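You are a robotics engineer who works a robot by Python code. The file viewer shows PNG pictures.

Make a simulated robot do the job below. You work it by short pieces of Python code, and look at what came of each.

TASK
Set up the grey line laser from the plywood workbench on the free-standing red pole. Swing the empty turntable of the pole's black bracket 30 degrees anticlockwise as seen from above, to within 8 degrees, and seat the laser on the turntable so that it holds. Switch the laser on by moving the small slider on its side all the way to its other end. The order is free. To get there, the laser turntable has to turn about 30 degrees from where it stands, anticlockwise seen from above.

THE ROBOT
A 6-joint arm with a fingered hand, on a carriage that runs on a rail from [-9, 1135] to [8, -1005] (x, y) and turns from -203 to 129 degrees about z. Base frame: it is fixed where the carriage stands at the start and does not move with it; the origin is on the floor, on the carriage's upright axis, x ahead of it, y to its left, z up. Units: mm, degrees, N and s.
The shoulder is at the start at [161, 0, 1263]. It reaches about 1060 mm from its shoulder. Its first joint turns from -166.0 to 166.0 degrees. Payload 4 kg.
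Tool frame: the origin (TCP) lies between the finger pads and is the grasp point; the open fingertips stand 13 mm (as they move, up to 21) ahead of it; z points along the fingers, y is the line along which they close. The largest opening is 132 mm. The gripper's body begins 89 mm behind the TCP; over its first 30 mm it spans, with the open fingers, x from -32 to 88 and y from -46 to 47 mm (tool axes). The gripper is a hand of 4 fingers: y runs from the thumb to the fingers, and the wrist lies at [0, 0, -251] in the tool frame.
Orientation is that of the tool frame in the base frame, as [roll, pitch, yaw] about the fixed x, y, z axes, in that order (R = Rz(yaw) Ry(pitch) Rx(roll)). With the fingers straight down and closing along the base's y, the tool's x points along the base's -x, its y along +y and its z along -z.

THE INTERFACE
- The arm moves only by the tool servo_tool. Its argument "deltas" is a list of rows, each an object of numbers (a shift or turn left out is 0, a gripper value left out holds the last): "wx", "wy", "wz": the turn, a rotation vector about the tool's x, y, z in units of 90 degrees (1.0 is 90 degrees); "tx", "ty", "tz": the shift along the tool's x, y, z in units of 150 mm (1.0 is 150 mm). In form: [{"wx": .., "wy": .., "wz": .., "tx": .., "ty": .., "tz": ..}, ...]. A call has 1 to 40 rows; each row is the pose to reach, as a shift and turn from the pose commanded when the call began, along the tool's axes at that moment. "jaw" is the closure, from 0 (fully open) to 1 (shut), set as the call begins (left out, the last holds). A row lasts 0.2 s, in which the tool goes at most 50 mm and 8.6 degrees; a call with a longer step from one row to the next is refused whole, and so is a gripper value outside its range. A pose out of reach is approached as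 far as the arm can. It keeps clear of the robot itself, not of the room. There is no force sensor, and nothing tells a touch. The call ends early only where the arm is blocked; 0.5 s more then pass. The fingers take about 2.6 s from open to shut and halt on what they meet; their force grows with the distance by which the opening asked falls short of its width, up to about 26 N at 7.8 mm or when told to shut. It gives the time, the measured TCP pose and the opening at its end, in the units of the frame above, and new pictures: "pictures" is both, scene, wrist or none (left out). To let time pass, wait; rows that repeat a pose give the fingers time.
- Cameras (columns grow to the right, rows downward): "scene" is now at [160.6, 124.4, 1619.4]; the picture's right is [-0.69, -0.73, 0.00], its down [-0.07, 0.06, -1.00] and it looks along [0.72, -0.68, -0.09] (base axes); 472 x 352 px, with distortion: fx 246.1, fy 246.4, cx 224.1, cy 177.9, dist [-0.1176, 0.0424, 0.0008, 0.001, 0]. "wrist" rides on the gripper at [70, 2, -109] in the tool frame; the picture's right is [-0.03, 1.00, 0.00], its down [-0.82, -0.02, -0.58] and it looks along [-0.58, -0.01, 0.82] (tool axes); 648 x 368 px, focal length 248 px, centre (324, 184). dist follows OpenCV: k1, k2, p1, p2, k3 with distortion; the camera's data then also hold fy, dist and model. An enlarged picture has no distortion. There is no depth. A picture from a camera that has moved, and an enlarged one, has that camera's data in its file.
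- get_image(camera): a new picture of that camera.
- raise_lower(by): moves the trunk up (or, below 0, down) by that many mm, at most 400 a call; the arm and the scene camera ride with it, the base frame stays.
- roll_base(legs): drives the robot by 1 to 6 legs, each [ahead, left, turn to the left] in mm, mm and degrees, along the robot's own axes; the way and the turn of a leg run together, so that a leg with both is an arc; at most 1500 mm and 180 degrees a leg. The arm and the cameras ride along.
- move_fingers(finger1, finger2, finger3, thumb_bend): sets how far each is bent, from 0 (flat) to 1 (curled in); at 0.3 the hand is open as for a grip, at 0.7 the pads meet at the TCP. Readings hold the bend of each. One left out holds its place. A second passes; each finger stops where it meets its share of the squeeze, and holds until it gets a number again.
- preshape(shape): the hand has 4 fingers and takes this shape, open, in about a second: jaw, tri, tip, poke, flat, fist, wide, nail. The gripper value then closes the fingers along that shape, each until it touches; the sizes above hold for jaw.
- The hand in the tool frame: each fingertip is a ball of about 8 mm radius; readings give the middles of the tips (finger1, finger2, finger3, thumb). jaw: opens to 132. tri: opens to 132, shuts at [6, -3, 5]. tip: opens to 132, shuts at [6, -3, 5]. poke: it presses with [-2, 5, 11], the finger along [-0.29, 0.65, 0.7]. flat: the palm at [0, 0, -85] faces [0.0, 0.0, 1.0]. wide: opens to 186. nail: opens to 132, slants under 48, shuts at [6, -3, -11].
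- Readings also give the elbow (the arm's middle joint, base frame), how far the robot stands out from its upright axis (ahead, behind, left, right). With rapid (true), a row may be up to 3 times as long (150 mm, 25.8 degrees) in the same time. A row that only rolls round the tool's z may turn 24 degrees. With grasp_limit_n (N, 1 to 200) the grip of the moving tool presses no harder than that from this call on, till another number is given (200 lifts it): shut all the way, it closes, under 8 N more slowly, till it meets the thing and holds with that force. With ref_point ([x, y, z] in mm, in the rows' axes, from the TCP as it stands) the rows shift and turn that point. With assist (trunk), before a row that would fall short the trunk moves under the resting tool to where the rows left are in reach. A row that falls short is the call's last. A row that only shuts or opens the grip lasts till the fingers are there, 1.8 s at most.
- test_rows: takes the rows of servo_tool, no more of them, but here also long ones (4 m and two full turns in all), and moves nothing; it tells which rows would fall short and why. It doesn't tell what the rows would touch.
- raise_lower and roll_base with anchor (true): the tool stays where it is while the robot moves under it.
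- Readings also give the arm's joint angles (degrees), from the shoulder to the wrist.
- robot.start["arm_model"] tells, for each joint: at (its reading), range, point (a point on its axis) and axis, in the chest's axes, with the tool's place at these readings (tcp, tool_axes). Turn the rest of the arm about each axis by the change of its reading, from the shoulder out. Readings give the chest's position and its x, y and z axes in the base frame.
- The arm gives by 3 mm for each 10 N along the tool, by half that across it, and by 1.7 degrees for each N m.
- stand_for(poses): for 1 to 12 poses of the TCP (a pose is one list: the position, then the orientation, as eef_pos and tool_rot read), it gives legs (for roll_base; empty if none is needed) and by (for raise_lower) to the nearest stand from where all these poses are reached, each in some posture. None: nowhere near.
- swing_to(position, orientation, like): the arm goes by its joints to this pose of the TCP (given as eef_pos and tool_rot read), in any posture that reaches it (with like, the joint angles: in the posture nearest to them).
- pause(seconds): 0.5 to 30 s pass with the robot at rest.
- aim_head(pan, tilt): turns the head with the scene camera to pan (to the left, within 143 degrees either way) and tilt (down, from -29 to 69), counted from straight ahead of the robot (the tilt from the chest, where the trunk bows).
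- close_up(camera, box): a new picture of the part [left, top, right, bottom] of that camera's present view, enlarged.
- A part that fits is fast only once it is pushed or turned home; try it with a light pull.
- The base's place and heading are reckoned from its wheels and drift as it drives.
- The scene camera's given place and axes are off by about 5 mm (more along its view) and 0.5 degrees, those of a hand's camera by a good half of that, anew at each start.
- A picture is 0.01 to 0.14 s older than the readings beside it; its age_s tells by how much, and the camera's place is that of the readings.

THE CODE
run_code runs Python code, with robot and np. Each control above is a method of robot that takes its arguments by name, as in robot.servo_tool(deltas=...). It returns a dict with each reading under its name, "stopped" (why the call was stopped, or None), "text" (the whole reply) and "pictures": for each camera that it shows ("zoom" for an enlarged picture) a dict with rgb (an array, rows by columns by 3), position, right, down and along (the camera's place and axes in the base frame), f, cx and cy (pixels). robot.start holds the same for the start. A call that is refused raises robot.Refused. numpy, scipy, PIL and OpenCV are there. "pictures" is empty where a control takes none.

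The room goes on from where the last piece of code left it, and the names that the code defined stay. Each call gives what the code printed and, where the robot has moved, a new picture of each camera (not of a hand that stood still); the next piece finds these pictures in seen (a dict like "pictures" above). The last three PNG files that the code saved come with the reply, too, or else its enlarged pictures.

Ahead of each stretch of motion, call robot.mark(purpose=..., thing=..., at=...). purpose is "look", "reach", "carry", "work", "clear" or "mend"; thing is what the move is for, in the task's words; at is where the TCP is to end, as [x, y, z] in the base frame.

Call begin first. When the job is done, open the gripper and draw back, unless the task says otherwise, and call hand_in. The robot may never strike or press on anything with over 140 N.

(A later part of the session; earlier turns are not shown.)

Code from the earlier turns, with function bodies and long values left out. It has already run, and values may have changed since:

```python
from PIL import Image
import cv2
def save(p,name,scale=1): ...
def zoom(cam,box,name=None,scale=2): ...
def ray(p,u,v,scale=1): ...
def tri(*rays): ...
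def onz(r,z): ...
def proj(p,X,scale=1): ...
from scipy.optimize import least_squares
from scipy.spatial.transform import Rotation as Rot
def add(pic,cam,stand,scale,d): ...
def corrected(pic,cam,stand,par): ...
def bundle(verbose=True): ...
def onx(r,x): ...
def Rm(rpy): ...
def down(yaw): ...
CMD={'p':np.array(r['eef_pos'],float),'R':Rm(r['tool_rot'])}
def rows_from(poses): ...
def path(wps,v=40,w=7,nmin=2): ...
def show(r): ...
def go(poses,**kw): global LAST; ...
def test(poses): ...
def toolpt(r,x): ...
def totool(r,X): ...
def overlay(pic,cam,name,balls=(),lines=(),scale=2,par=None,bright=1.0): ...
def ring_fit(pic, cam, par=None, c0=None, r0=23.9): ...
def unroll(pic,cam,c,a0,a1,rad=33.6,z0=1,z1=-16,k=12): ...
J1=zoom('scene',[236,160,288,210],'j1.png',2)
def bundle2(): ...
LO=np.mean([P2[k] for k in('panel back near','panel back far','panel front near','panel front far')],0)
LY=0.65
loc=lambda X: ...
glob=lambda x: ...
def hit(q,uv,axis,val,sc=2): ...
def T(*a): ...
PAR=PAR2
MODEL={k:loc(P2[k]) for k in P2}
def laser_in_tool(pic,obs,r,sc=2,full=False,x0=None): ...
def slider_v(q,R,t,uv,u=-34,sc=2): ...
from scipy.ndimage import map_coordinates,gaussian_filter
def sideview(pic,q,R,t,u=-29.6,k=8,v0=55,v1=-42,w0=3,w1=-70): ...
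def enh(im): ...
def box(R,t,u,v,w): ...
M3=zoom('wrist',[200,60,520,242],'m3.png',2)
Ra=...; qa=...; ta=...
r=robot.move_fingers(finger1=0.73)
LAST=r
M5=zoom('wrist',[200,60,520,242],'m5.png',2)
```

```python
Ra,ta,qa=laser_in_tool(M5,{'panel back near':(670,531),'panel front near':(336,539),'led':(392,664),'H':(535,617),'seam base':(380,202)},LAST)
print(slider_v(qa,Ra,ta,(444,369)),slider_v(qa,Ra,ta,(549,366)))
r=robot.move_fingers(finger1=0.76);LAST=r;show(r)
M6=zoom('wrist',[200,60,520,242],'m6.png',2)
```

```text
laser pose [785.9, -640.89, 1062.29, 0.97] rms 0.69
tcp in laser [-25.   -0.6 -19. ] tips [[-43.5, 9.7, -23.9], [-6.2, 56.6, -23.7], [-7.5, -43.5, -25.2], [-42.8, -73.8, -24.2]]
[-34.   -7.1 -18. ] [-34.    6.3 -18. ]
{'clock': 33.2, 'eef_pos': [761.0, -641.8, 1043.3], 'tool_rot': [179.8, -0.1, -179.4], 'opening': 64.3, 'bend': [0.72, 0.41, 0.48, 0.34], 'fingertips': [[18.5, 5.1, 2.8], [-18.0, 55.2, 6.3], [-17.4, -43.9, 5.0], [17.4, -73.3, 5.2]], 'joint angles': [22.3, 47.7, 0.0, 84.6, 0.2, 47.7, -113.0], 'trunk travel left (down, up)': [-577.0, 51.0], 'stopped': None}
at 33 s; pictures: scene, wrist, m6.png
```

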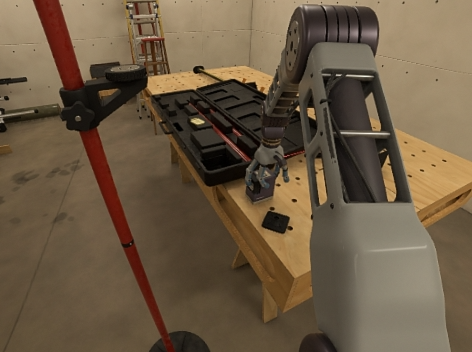

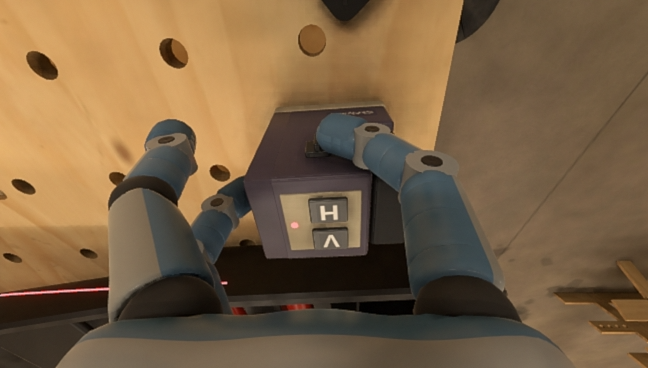

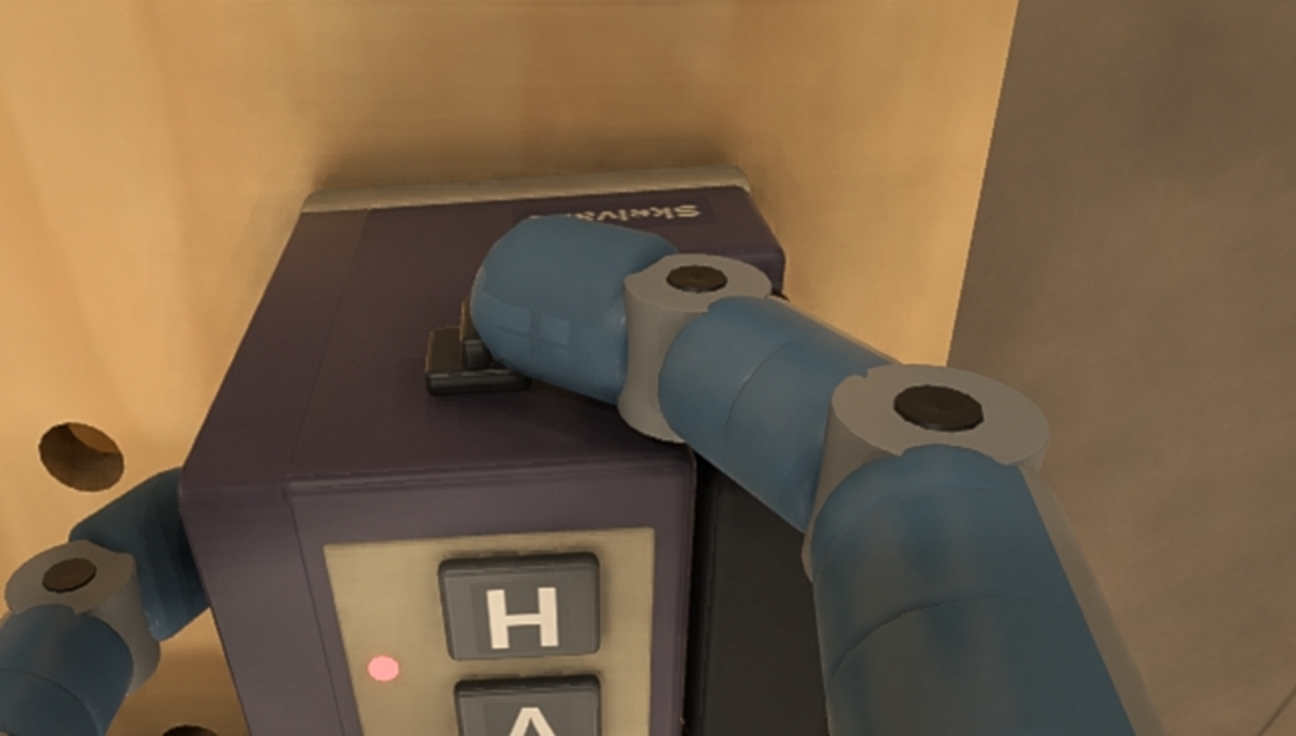

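```python
Ra,ta,qa=laser_in_tool(M6,{'panel back near':(656,527),'panel front near':(322,546),'led':(383,668),'H':(522,618),'seam base':(368,209)},LAST)
print(slider_v(qa,Ra,ta,(426,374)))
M7=zoom('wrist',[200,60,520,242],'m7.png',2)
```

```text
laser pose [786.22, -641.4, 1062.89, 2.96] rms 0.55
tcp in laser [-25.2   0.9 -19.6] tips [[-43.5, 6.8, -22.3], [-5.0, 55.3, -25.7], [-9.6, -43.7, -24.8], [-45.6, -71.6, -25.0]]
[-34.   -7.1 -17.7]
at 33 s; pictures: m7.png
```

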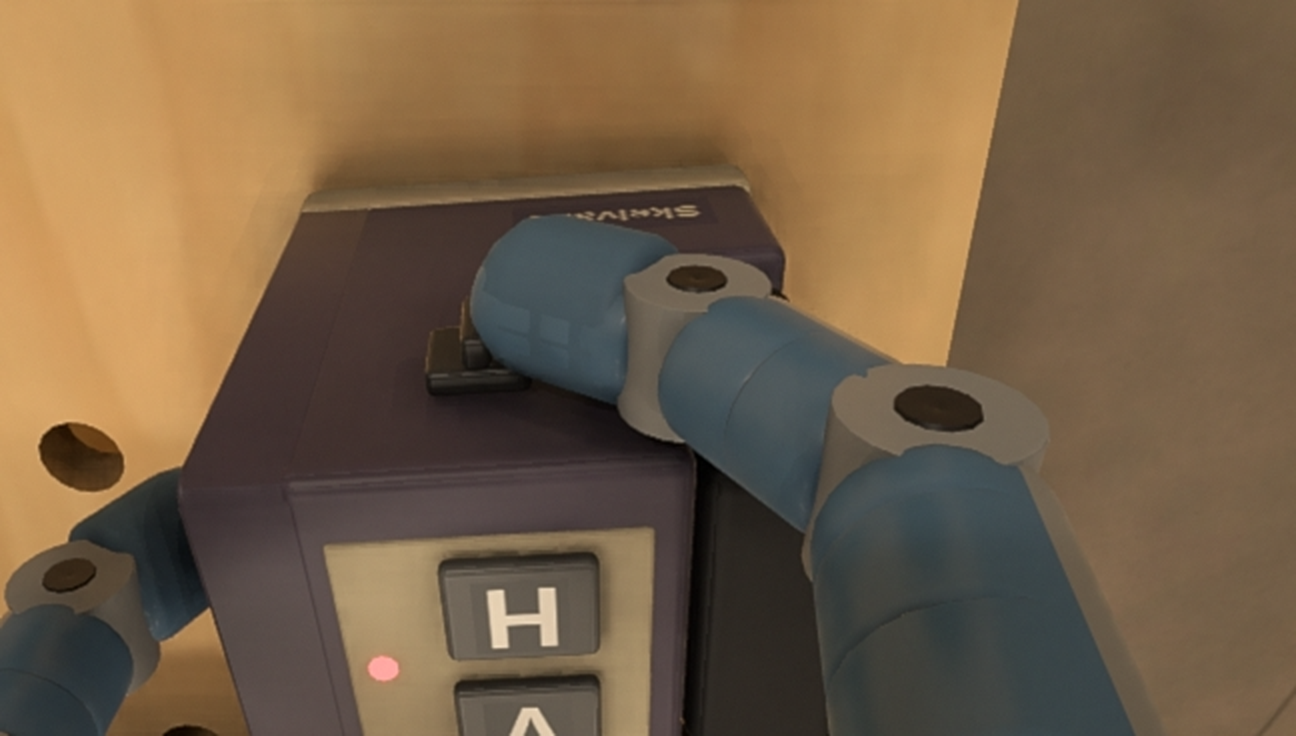

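```python
robot.mark(purpose='clear',thing='slider of the grey line laser',at=[761,-641,1044])
r=robot.move_fingers(finger1=0.3,finger2=0.3,finger3=0.36);LAST=r;show(r)
O1=zoom('wrist',[200,60,520,242],'o1.png',2)
```

```text
{'clock': 35.1, 'eef_pos': [761.0, -641.8, 1043.5], 'tool_rot': [179.9, 0.2, -179.2], 'opening': 133.4, 'bend': [0.3, 0.3, 0.36, 0.31], 'fingertips': [[18.0, 73.6, 5.9], [-18.4, 73.2, 5.0], [-17.7, -64.2, 4.9], [17.4, -73.3, 5.2]], 'joint angles': [22.2, 47.7, 0.0, 84.7, 0.1, 47.6, -112.9], 'trunk travel left (down, up)': [-577.0, 51.0], 'stopped': None}
at 35 s; pictures: scene, wrist, o1.png
```

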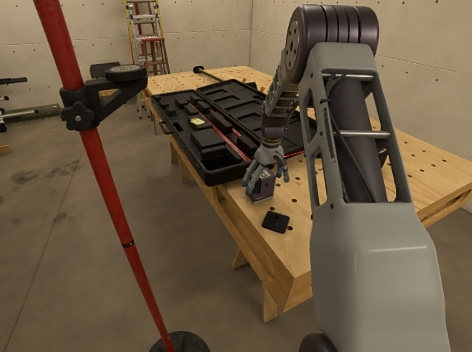

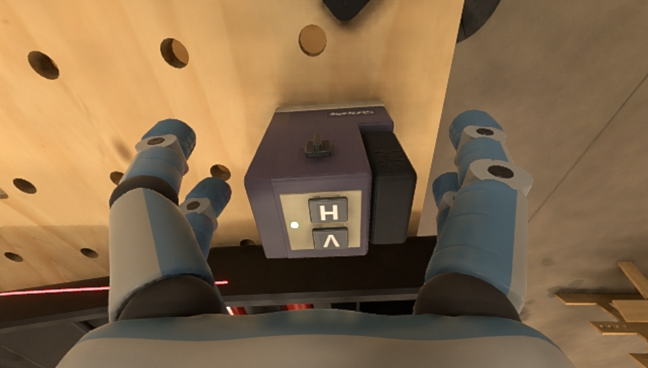

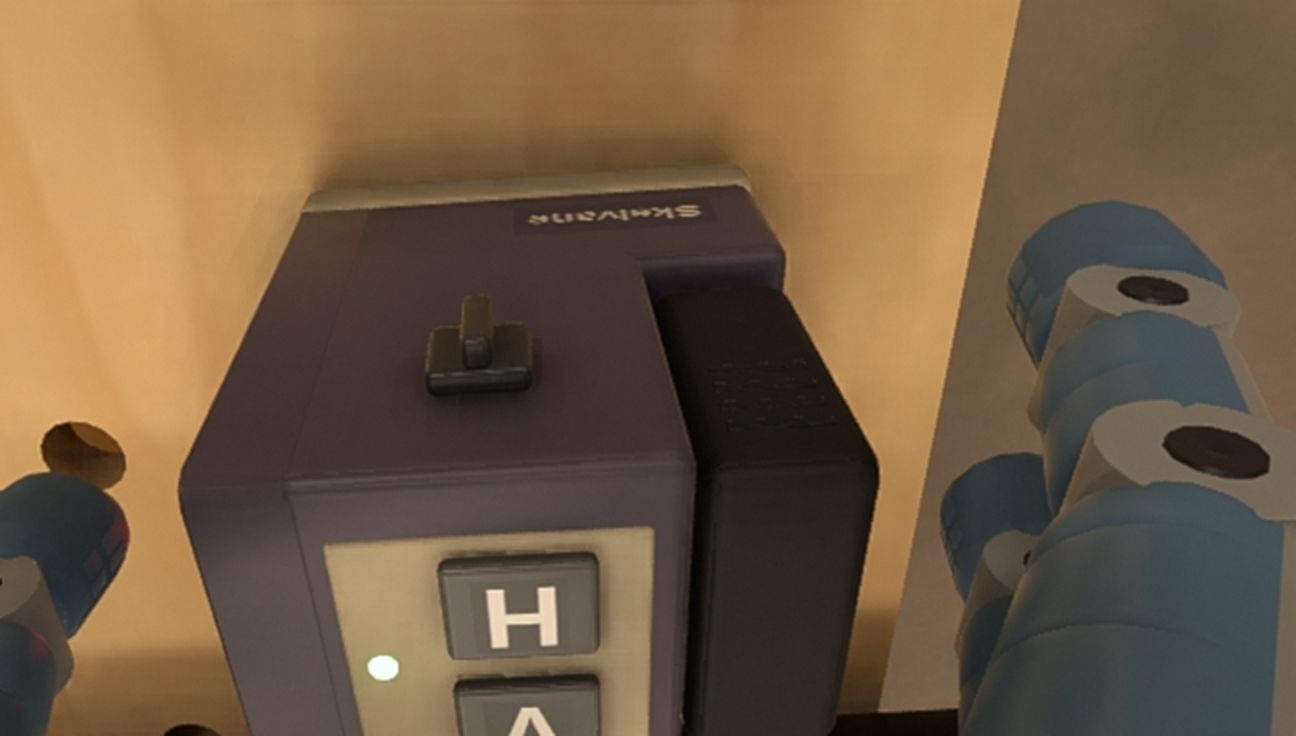

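```python
Ra,ta,qa=laser_in_tool(O1,{'panel back near':(656,527),'panel front near':(322,546),'led':(383,668),'H':(522,618),'seam base':(368,209)},LAST)
print(slider_v(qa,Ra,ta,(426,374)),slider_v(qa,Ra,ta,(532,369)))
want=Ra.apply([0.0,5.6,-30])+ta
tgt=CMD['p']+(want-np.array(LAST['eef_pos']));yaw=180.65+(Ra.as_euler('xyz',degrees=True)[2]+180-LAST['tool_rot'][2]%360)
print(tgt,yaw)
robot.mark(purpose='reach',thing='grey line laser',at=[float(v) for v in np.round(tgt)])
r=go(path([(tgt,down(yaw))],v=12),jaw=0.1)
Q1=zoom('wrist',[180,40,500,290],'q1.png',2)
```

```text
laser pose [784.58, -642.91, 1062.22, 3.05] rms 0.78
tcp in laser [-23.5   2.4 -18.7] tips [[-38.6, 76.6, -24.6], [-2.2, 74.8, -23.5], [-8.3, -62.5, -23.7], [-43.7, -70.2, -24.1]]
[-34.   -7.1 -17.6] [-34.    6.5 -17.1]
[ 784.3 -636.7 1032.7] 182.8983084908364
{'clock': 36.2, 'eef_pos': [784.8, -636.5, 1031.8], 'tool_rot': [179.9, -0.1, -177.1], 'opening': 118.5, 'bend': [0.34, 0.34, 0.34, 0.34], 'fingertips': [[18.3, 67.4, 4.5], [-17.3, 67.8, 5.7], [-18.7, -66.3, 6.1], [18.0, -67.0, 5.9]], 'joint angles': [21.1, 51.0, 0.0, 79.7, 0.0, 49.4, -114.0], 'trunk travel left (down, up)': [-577.0, 51.0], 'stopped': None}
cmd [ 784.3 -636.7 1032.7] [ 180.     0.  -177.1]
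at 36 s; pictures: scene, wrist, q1.png
```

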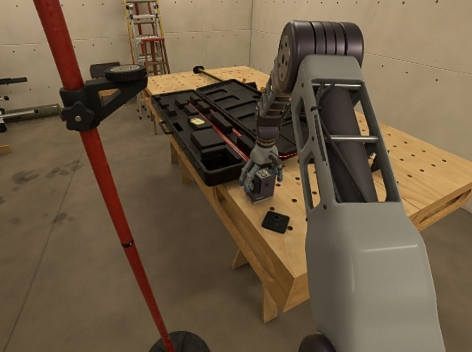

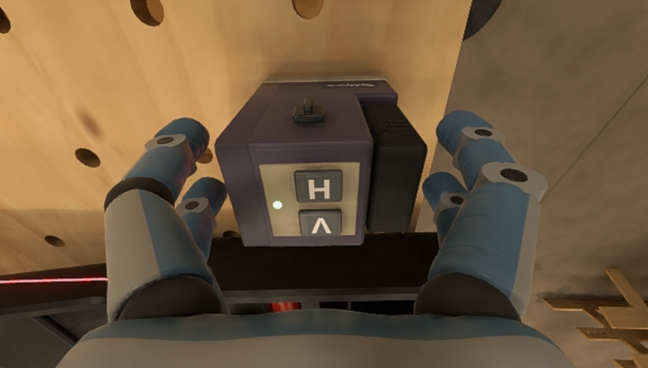

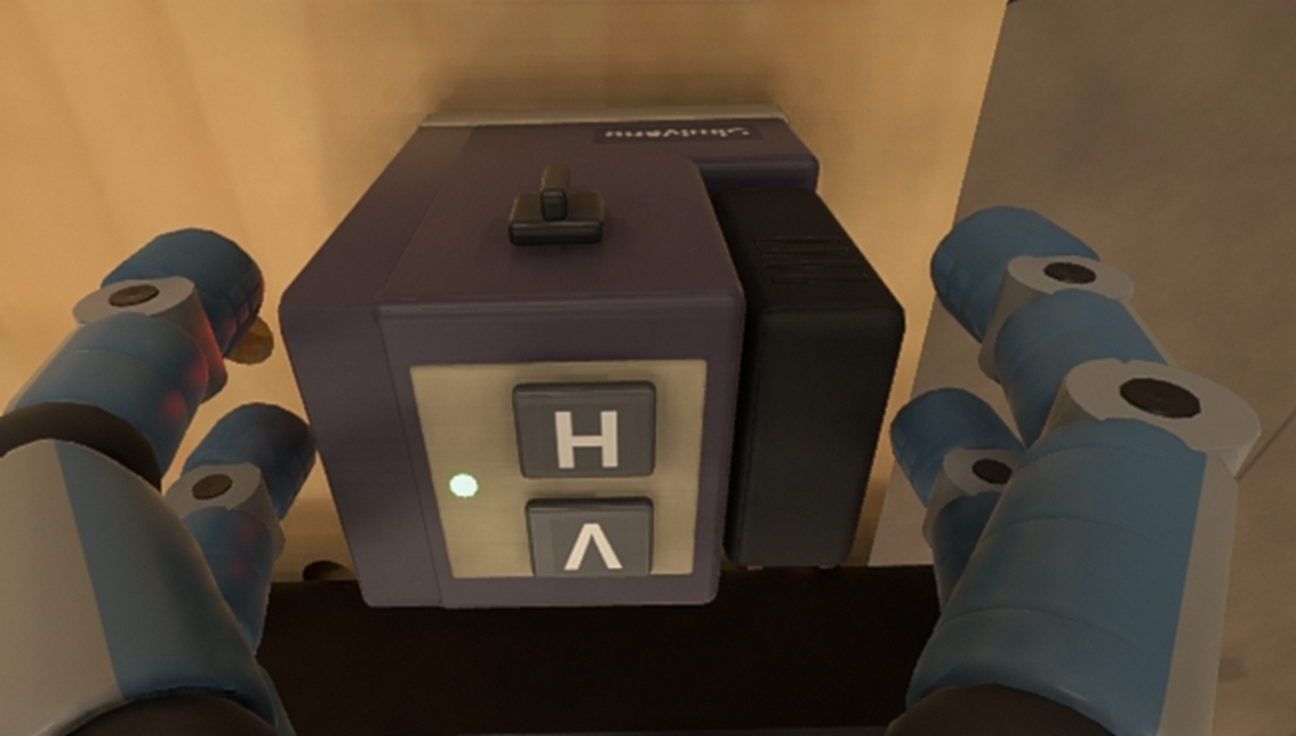

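```python
Rq,tq,qq=laser_in_tool(Q1,{'panel back near':(707,360),'panel front near':(409,366),'panel front far':(454,578),'panel back far':(693,573),'led':(464,485),'H':(586,438),'V':(592,545),'seam base':(471,126)},LAST)
r=go([(CMD['p'],CMD['R'])],jaw=0.55)
Q2=zoom('wrist',[180,40,500,290],'q2.png',2)
Q3=zoom('scene',[232,150,292,210],'q3.png',2)
```

```text
laser pose [785.67, -641.12, 1060.91, 3.18] rms 1.0
tcp in laser [ -0.6   4.7 -29.1] tips [[-18.6, 72.2, -33.5], [17.0, 72.4, -34.7], [17.7, -61.7, -35.4], [-19.0, -62.2, -35.1]]
{'clock': 37.7, 'eef_pos': [784.6, -636.2, 1031.3], 'tool_rot': [180.0, 0.0, -177.1], 'opening': 80.9, 'bend': [0.46, 0.46, 0.46, 0.45], 'fingertips': [[17.7, 46.9, 5.2], [-18.2, 47.4, 4.7], [-17.8, -47.4, 4.6], [17.7, -48.1, 5.3]], 'joint angles': [21.1, 51.0, 0.0, 79.8, 0.0, 49.2, -113.9], 'trunk travel left (down, up)': [-577.0, 51.0], 'stopped': None}
cmd [ 784.3 -636.7 1032.7] [ 180.     0.  -177.1]
at 38 s; pictures: scene, wrist, q2.png, q3.png
```

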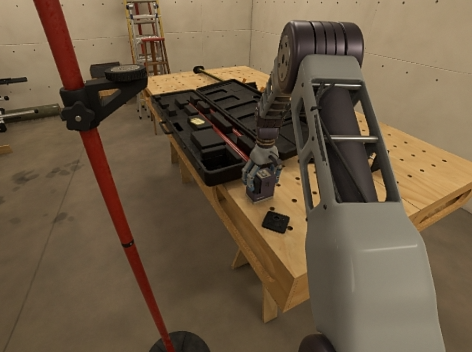

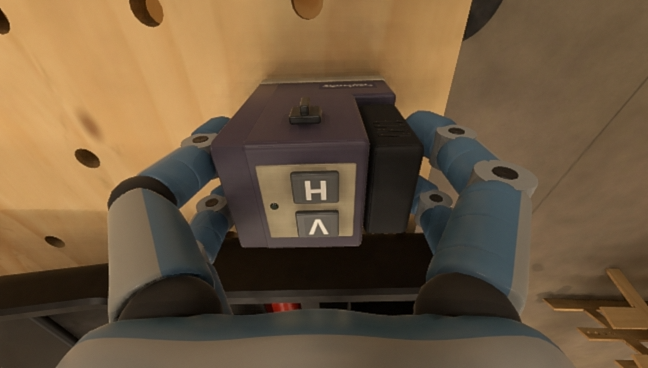

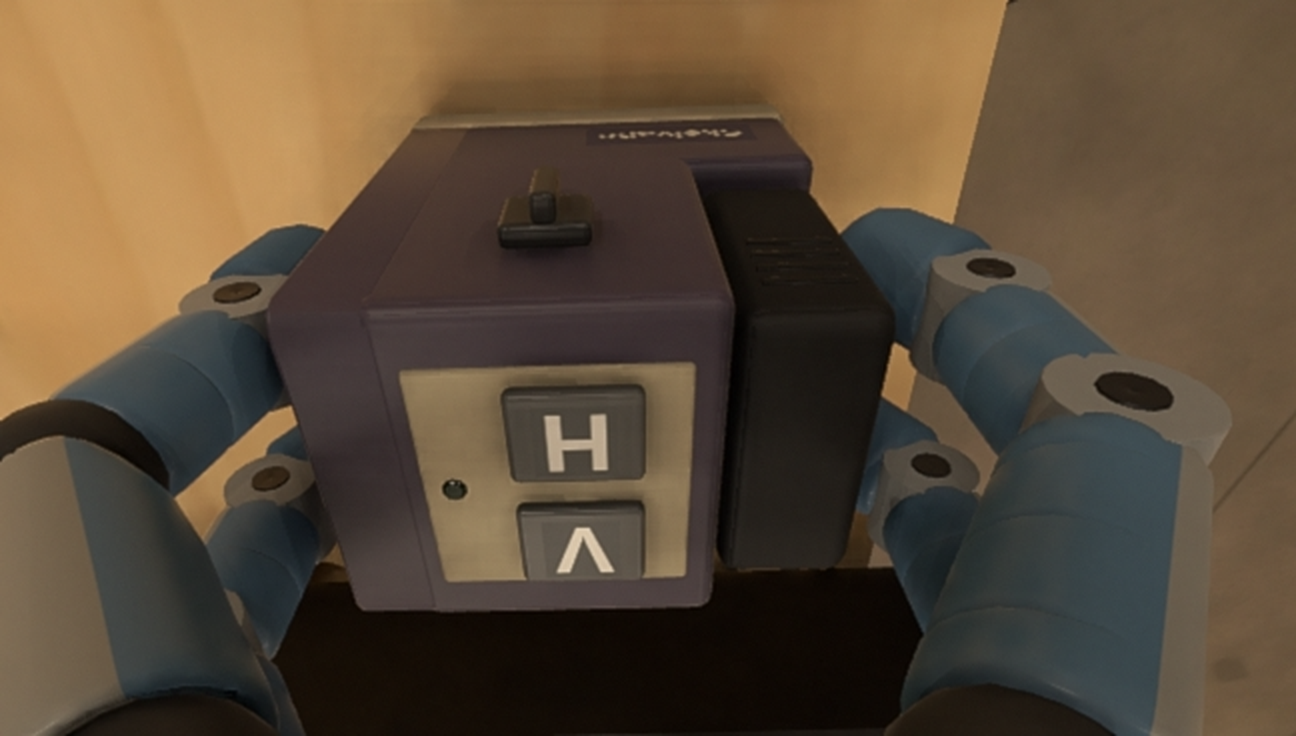

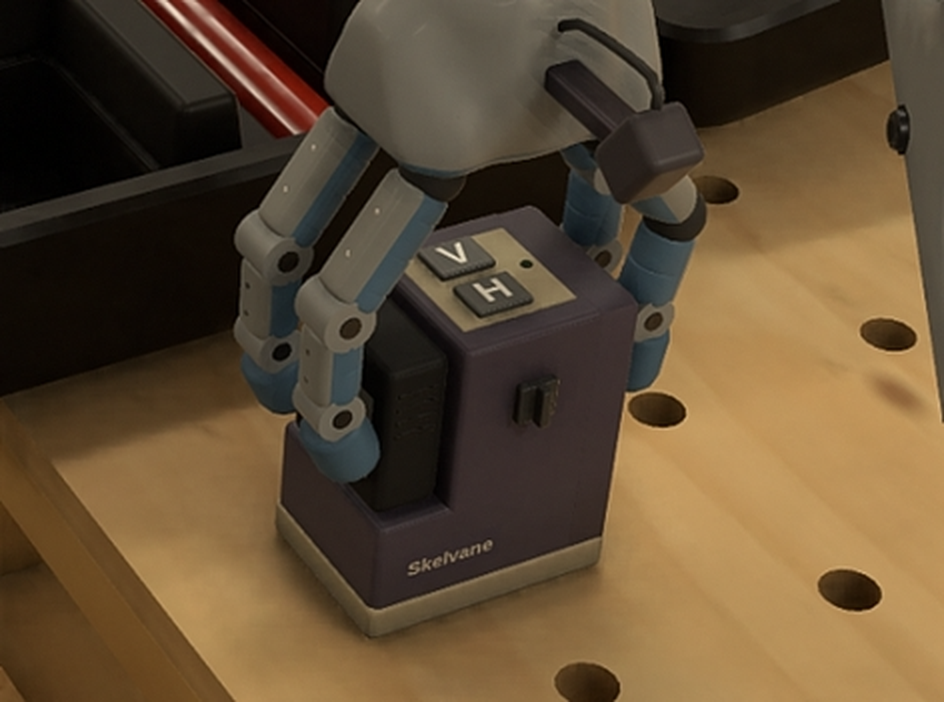

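```python
import time
def ledval(p):
    return p['rgb'][203:210,271:279].reshape(-1,3).max(0)
for i in range(8):
    p=robot.get_image(camera='wrist')['pictures']['wrist'];print(ledval(p));time.sleep(0.2)
Q2=zoom('wrist',[180,40,500,290],'q2.png',2)
```

```text
[164 142 107]
[151 130  98]
[168 145 110]
[170 147 111]
[156 135 102]
[157 137 103]
[165 143 108]
[153 132  99]
at 38 s; pictures: q2.png
```

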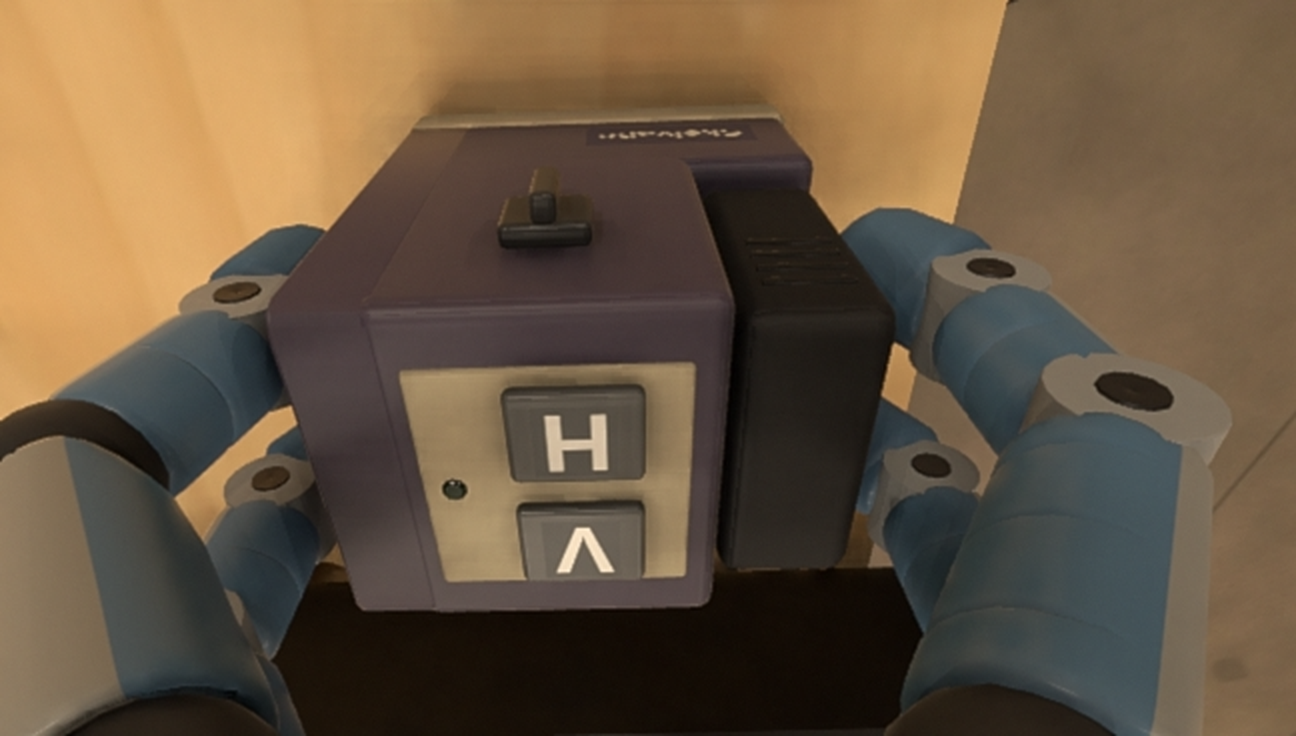

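```python
for i in range(2):
    r=robot.pause(seconds=0.5);LAST=r
    p=robot.get_image(camera='wrist')['pictures']['wrist'];print(r['clock'],r['opening'],ledval(p))
Q2=zoom('wrist',[180,40,500,290],'q2.png',2)
Rq,tq,qq=laser_in_tool(Q2,{'panel back near':(696,363),'panel front near':(398,370),'panel front far':(445,582),'panel back far':(685,576),'led':(455,489),'H':(576,442),'V':(584,549),'seam base':(466,128)},LAST)
print(slider_v(qq,Rq,tq,(499,227)),slider_v(qq,Rq,tq,(592,225)))
```

```text
38.2 78.2 [156 135 103]
38.7 78.2 [158 138 103]
laser pose [786.24, -642.13, 1061.09, 3.36] rms 0.79
tcp in laser [ -2.2   5.1 -29.4] tips [[-19.6, 52.1, -34.6], [16.3, 52.3, -34.1], [15.2, -42.5, -34.0], [-20.3, -42.9, -34.7]]
[-34.   -6.9 -17.6] [-34.    6.6 -17.2]
at 39 s; pictures: scene, wrist, q2.png
```

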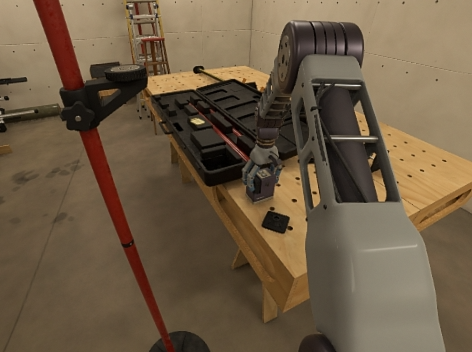

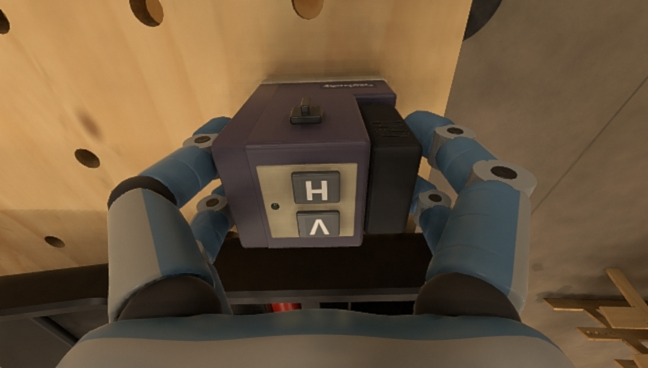

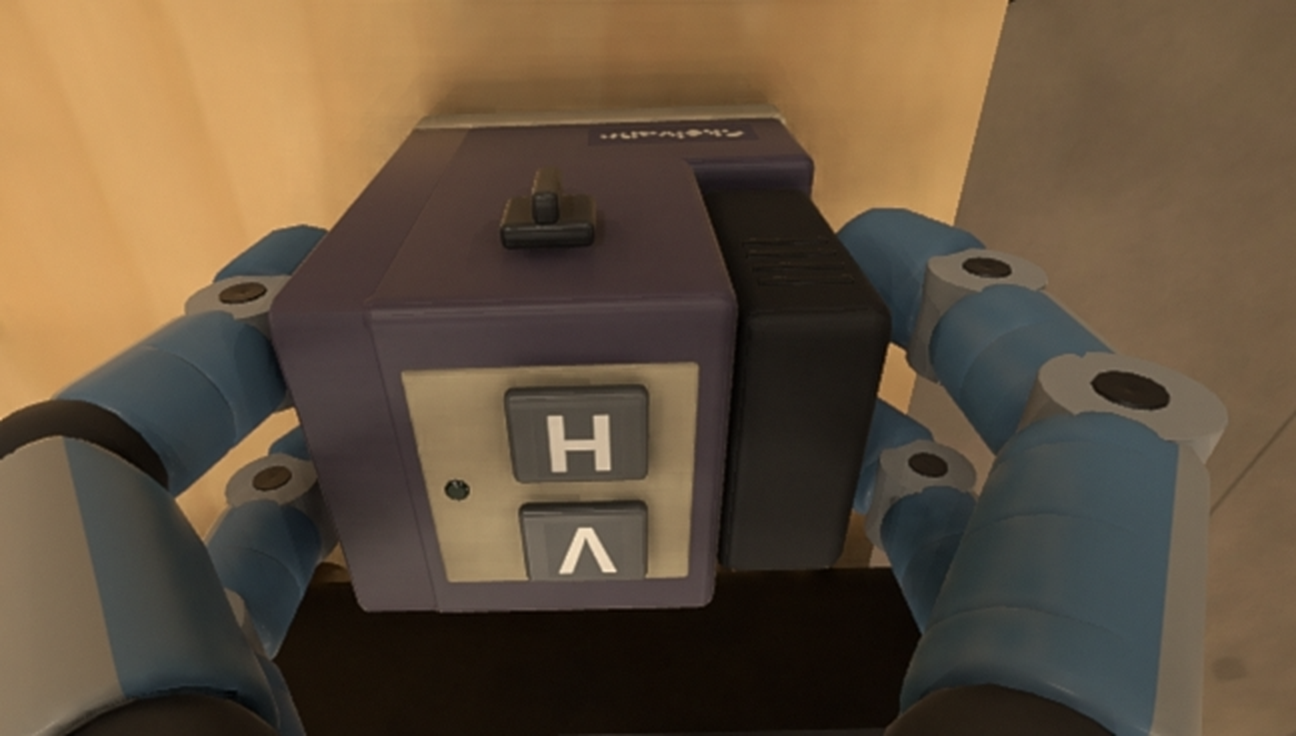

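```python
for s_ in (0.72,0.62):
    r=robot.pause(seconds=s_);LAST=r
    p=robot.get_image(camera='wrist')['pictures']['wrist'];print(r['clock'],r['opening'],ledval(p))
Q4=zoom('wrist',[180,40,500,290],'q4.png',2)
Q5=zoom('scene',[242,165,284,207],'q5.png',2)
```

```text
39.4 78.2 [153 134 100]
40.0 78.2 [158 137 103]
at 40 s; pictures: scene, wrist, q4.png, q5.png
```

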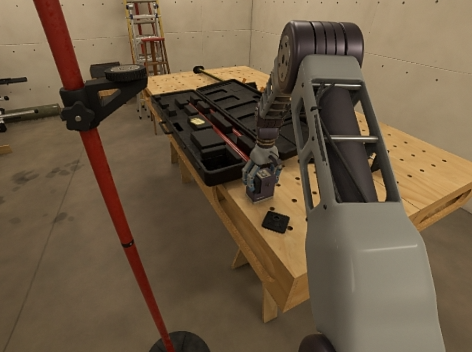

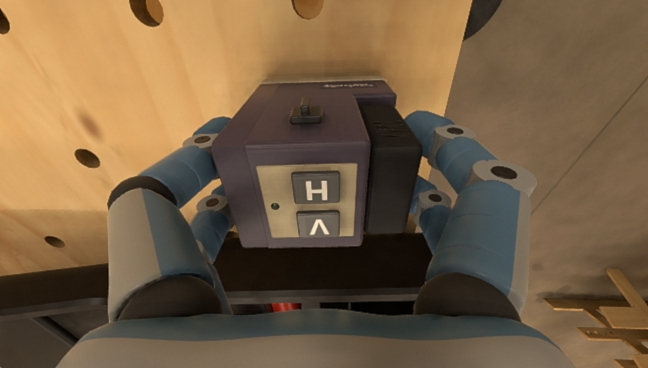

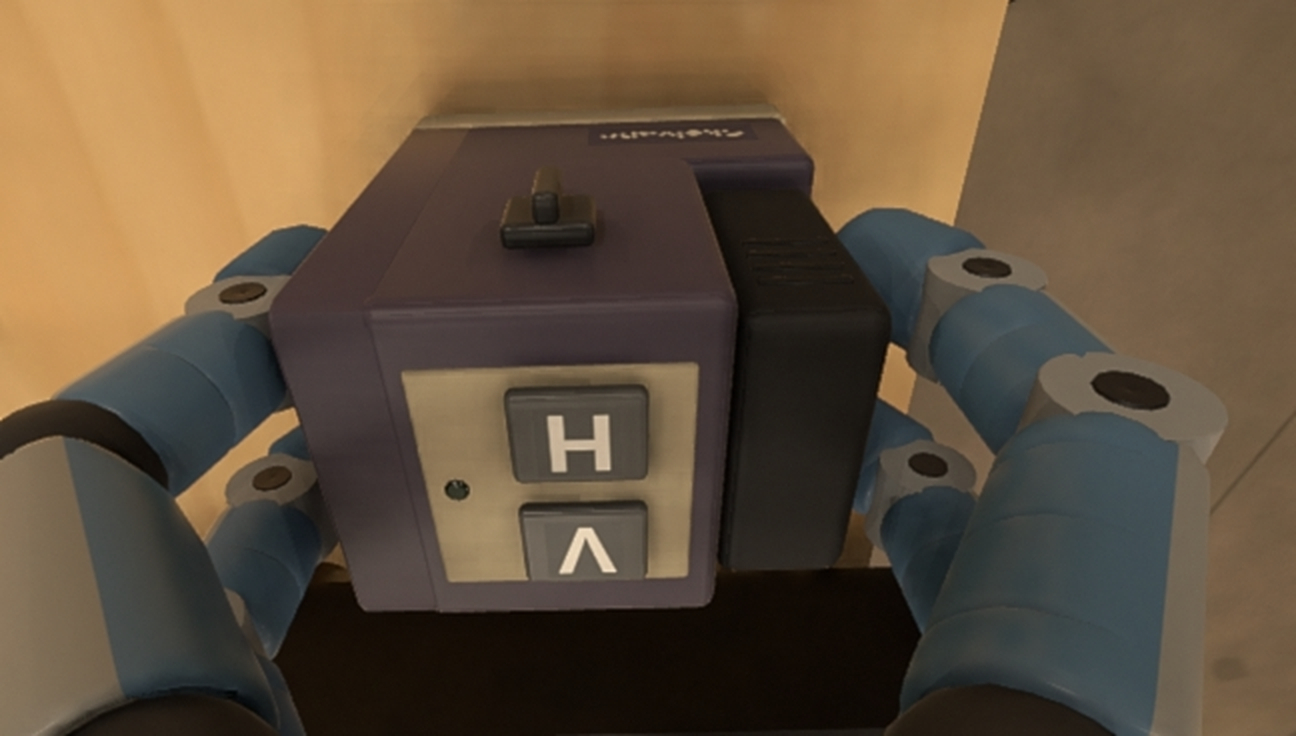

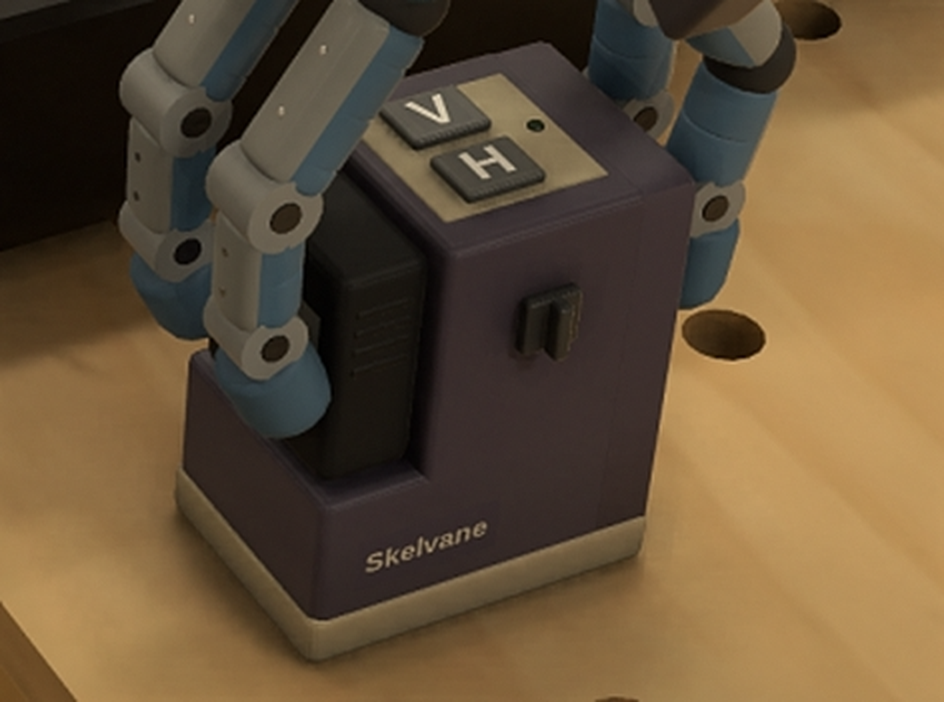

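```python
robot.mark(purpose='mend',thing='grey line laser',at=[784,-637,1033])
r=go([(CMD['p'],CMD['R'])],jaw=0.2)
print(ledval(r['pictures']['wrist']) if r['pictures'] else '')
Q6=zoom('wrist',[180,40,500,290],'q6.png',2)
Q7=zoom('scene',[242,165,284,207],'q7.png',2)
```

```text
{'clock': 41.5, 'eef_pos': [783.7, -637.5, 1032.2], 'tool_rot': [179.9, 0.0, -177.1], 'opening': 103.2, 'bend': [0.38, 0.38, 0.38, 0.39], 'fingertips': [[17.9, 59.9, 5.2], [-18.1, 60.7, 4.8], [-18.3, -61.4, 4.9], [18.0, -61.5, 5.1]], 'joint angles': [21.1, 51.0, 0.0, 79.8, 0.1, 49.3, -114.0], 'trunk travel left (down, up)': [-577.0, 51.0], 'stopped': None}
cmd [ 784.3 -636.7 1032.7] [ 180.     0.  -177.1]
at 42 s; pictures: scene, wrist, q6.png, q7.png
```

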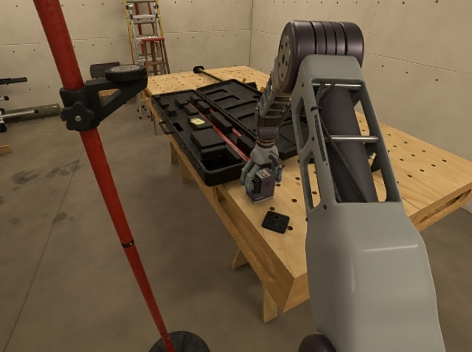

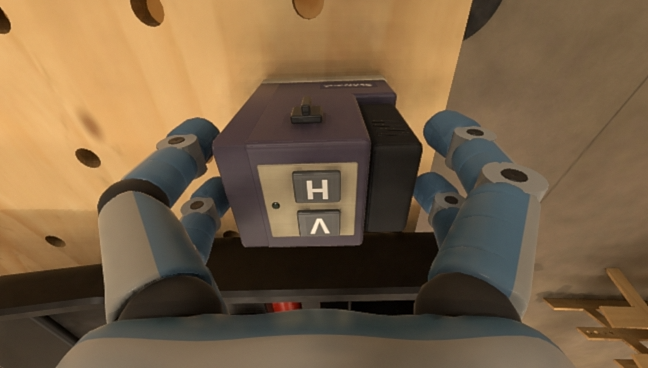

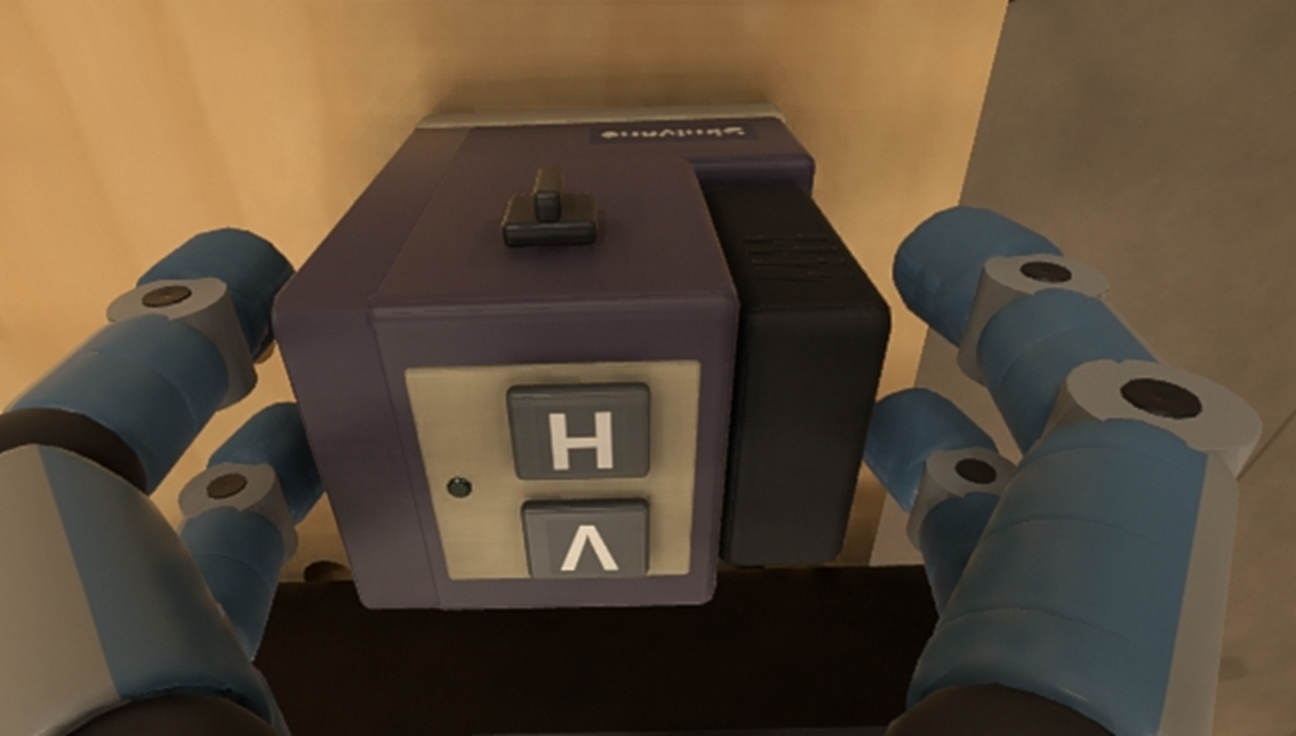

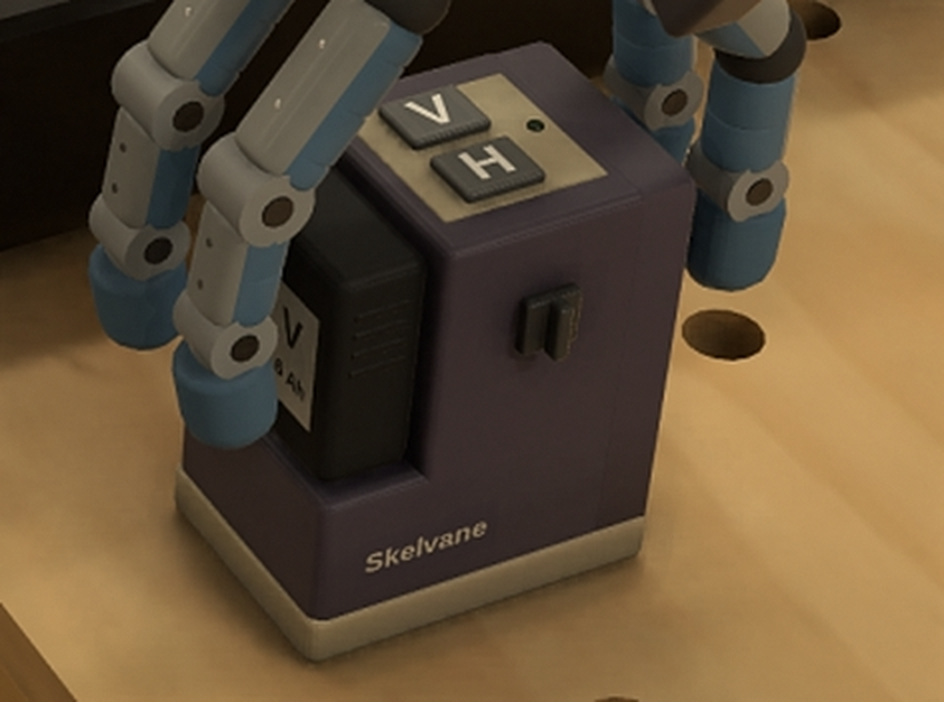

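```python
R1,t1,q1=laser_in_tool(Q1,{'panel back near':(707,360),'panel front near':(409,366),'panel front far':(454,578),'panel back far':(693,573),'led':(464,485),'H':(586,438),'V':(592,545),'seam base':(471,126)},LAST)
R6,t6,q6=laser_in_tool(Q6,{'panel back near':(701,361),'panel front near':(404,368),'panel front far':(449,580),'panel back far':(689,574),'led':(459,487),'H':(580,440),'V':(587,547),'seam base':(469,127)},LAST)
def planeview(pic,q,R,t,axis,val,a,b,k=12):
    A=np.arange(a[0],a[1],np.sign(a[1]-a[0])/k);B=np.arange(b[0],b[1],np.sign(b[1]-b[0])/k)
    AA,BB=np.meshgrid(A,B);C=np.full_like(AA,val)
    X=np.stack([C,AA,BB] if axis==0 else ([BB,AA,C] if axis==2 else [AA,C,BB]),-1)
    X=R.apply(X.reshape(-1,3)).reshape(X.shape)+t-q['position']
    uu=q['cx']+q['f']*(X@q['right'])/(X@q['along']);vv=q['cy']+q['f']*(X@q['down'])/(X@q['along'])
    im=np.stack([map_coordinates(pic['rgb'][...,c].astype(float),[vv,uu],order=3) for c in range(3)],-1)
    im=np.ascontiguousarray((np.clip(im/110,0,1)**0.7*255).astype(np.uint8))
    for x in range(int(min(a)//10*10),int(max(a))+1,10):
        i=int(abs(x-a[0])*k)
        if min(a)<=x<=max(a): cv2.line(im,(i,0),(i,im.shape[0]),(0,255,0),1);cv2.putText(im,str(x),(i+2,12),0,0.45,(255,255,0),1)
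    for x in range(int(min(b)//10*10),int(max(b))+1,10):
        i=int(abs(x-b[0])*k)
        if min(b)<=x<=max(b): cv2.line(im,(0,i),(im.shape[1],i),(0,255,0),1);cv2.putText(im,str(x),(2,i-2),0,0.45,(255,255,0),1)
    return im
Image.fromarray(np.hstack([planeview(Q1,q1,R1,t1,2,-6,(10,58),(-45,35)),planeview(Q6,q6,R6,t6,2,-6,(10,58),(-45,35))])).save('bt.png')
R7,t7,q7=None,None,corrected(Q7,'s',1,PAR)
def fit_scene(pic,obs,x0):
    q=corrected(pic,'s',1,PAR)
    f=lambda x:np.concatenate([proj(q,Rot.from_euler('z',x[3],degrees=True).apply(MODEL[n])+x[:3],2)-uv for n,uv in obs.items()])
    s=least_squares(f,x0);print(np.round(s.x,2).tolist(),np.sqrt(np.mean(s.fun**2)));return Rot.from_euler('z',s.x[3],degrees=True),s.x[:3],q
R7,t7,q7=fit_scene(Q7,{'panel back near':(445,223),'panel front near':(608,176),'panel front far':(500,74),'led':(535,125),'H':(487,162),'V':(431,110),'seam base':(595,531)},np.r_[t6,3])
Rj,tj,qj=fit_scene(J1,{'led':(516,186),'H':(472,216),'V':(427,171),'panel back near':(432,265),'panel front near':(575,229),'panel front far':(491,141),'seam base':(562,531)},np.r_[LO,LY])
Image.fromarray(np.hstack([planeview(J1,qj,Rj,tj,0,-25,(62,10),(8,-75)),planeview(Q7,q7,R7,t7,0,-25,(62,10),(8,-75))])).save('bs.png')
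```

```text
laser pose [785.67, -641.12, 1060.91, 3.18] rms 1.0
tcp in laser [ -1.8   3.7 -28.7] tips [[-19.4, 63.7, -33.8], [16.6, 64.3, -33.4], [16.2, -57.8, -33.7], [-20.1, -57.7, -33.9]]
laser pose [786.16, -641.7, 1061.25, 3.27] rms 0.81
tcp in laser [ -2.2   4.3 -29. ] tips [[-19.7, 64.4, -34.1], [16.3, 64.9, -33.7], [15.7, -57.2, -34.1], [-20.6, -57.0, -34.3]]
[786.5, -642.43, 1061.69, 3.31] 0.9776068966163026
[782.31, -632.75, 1064.9, 0.52] 0.8002917807373902
at 42 s; pictures: bt.png, bs.png
```

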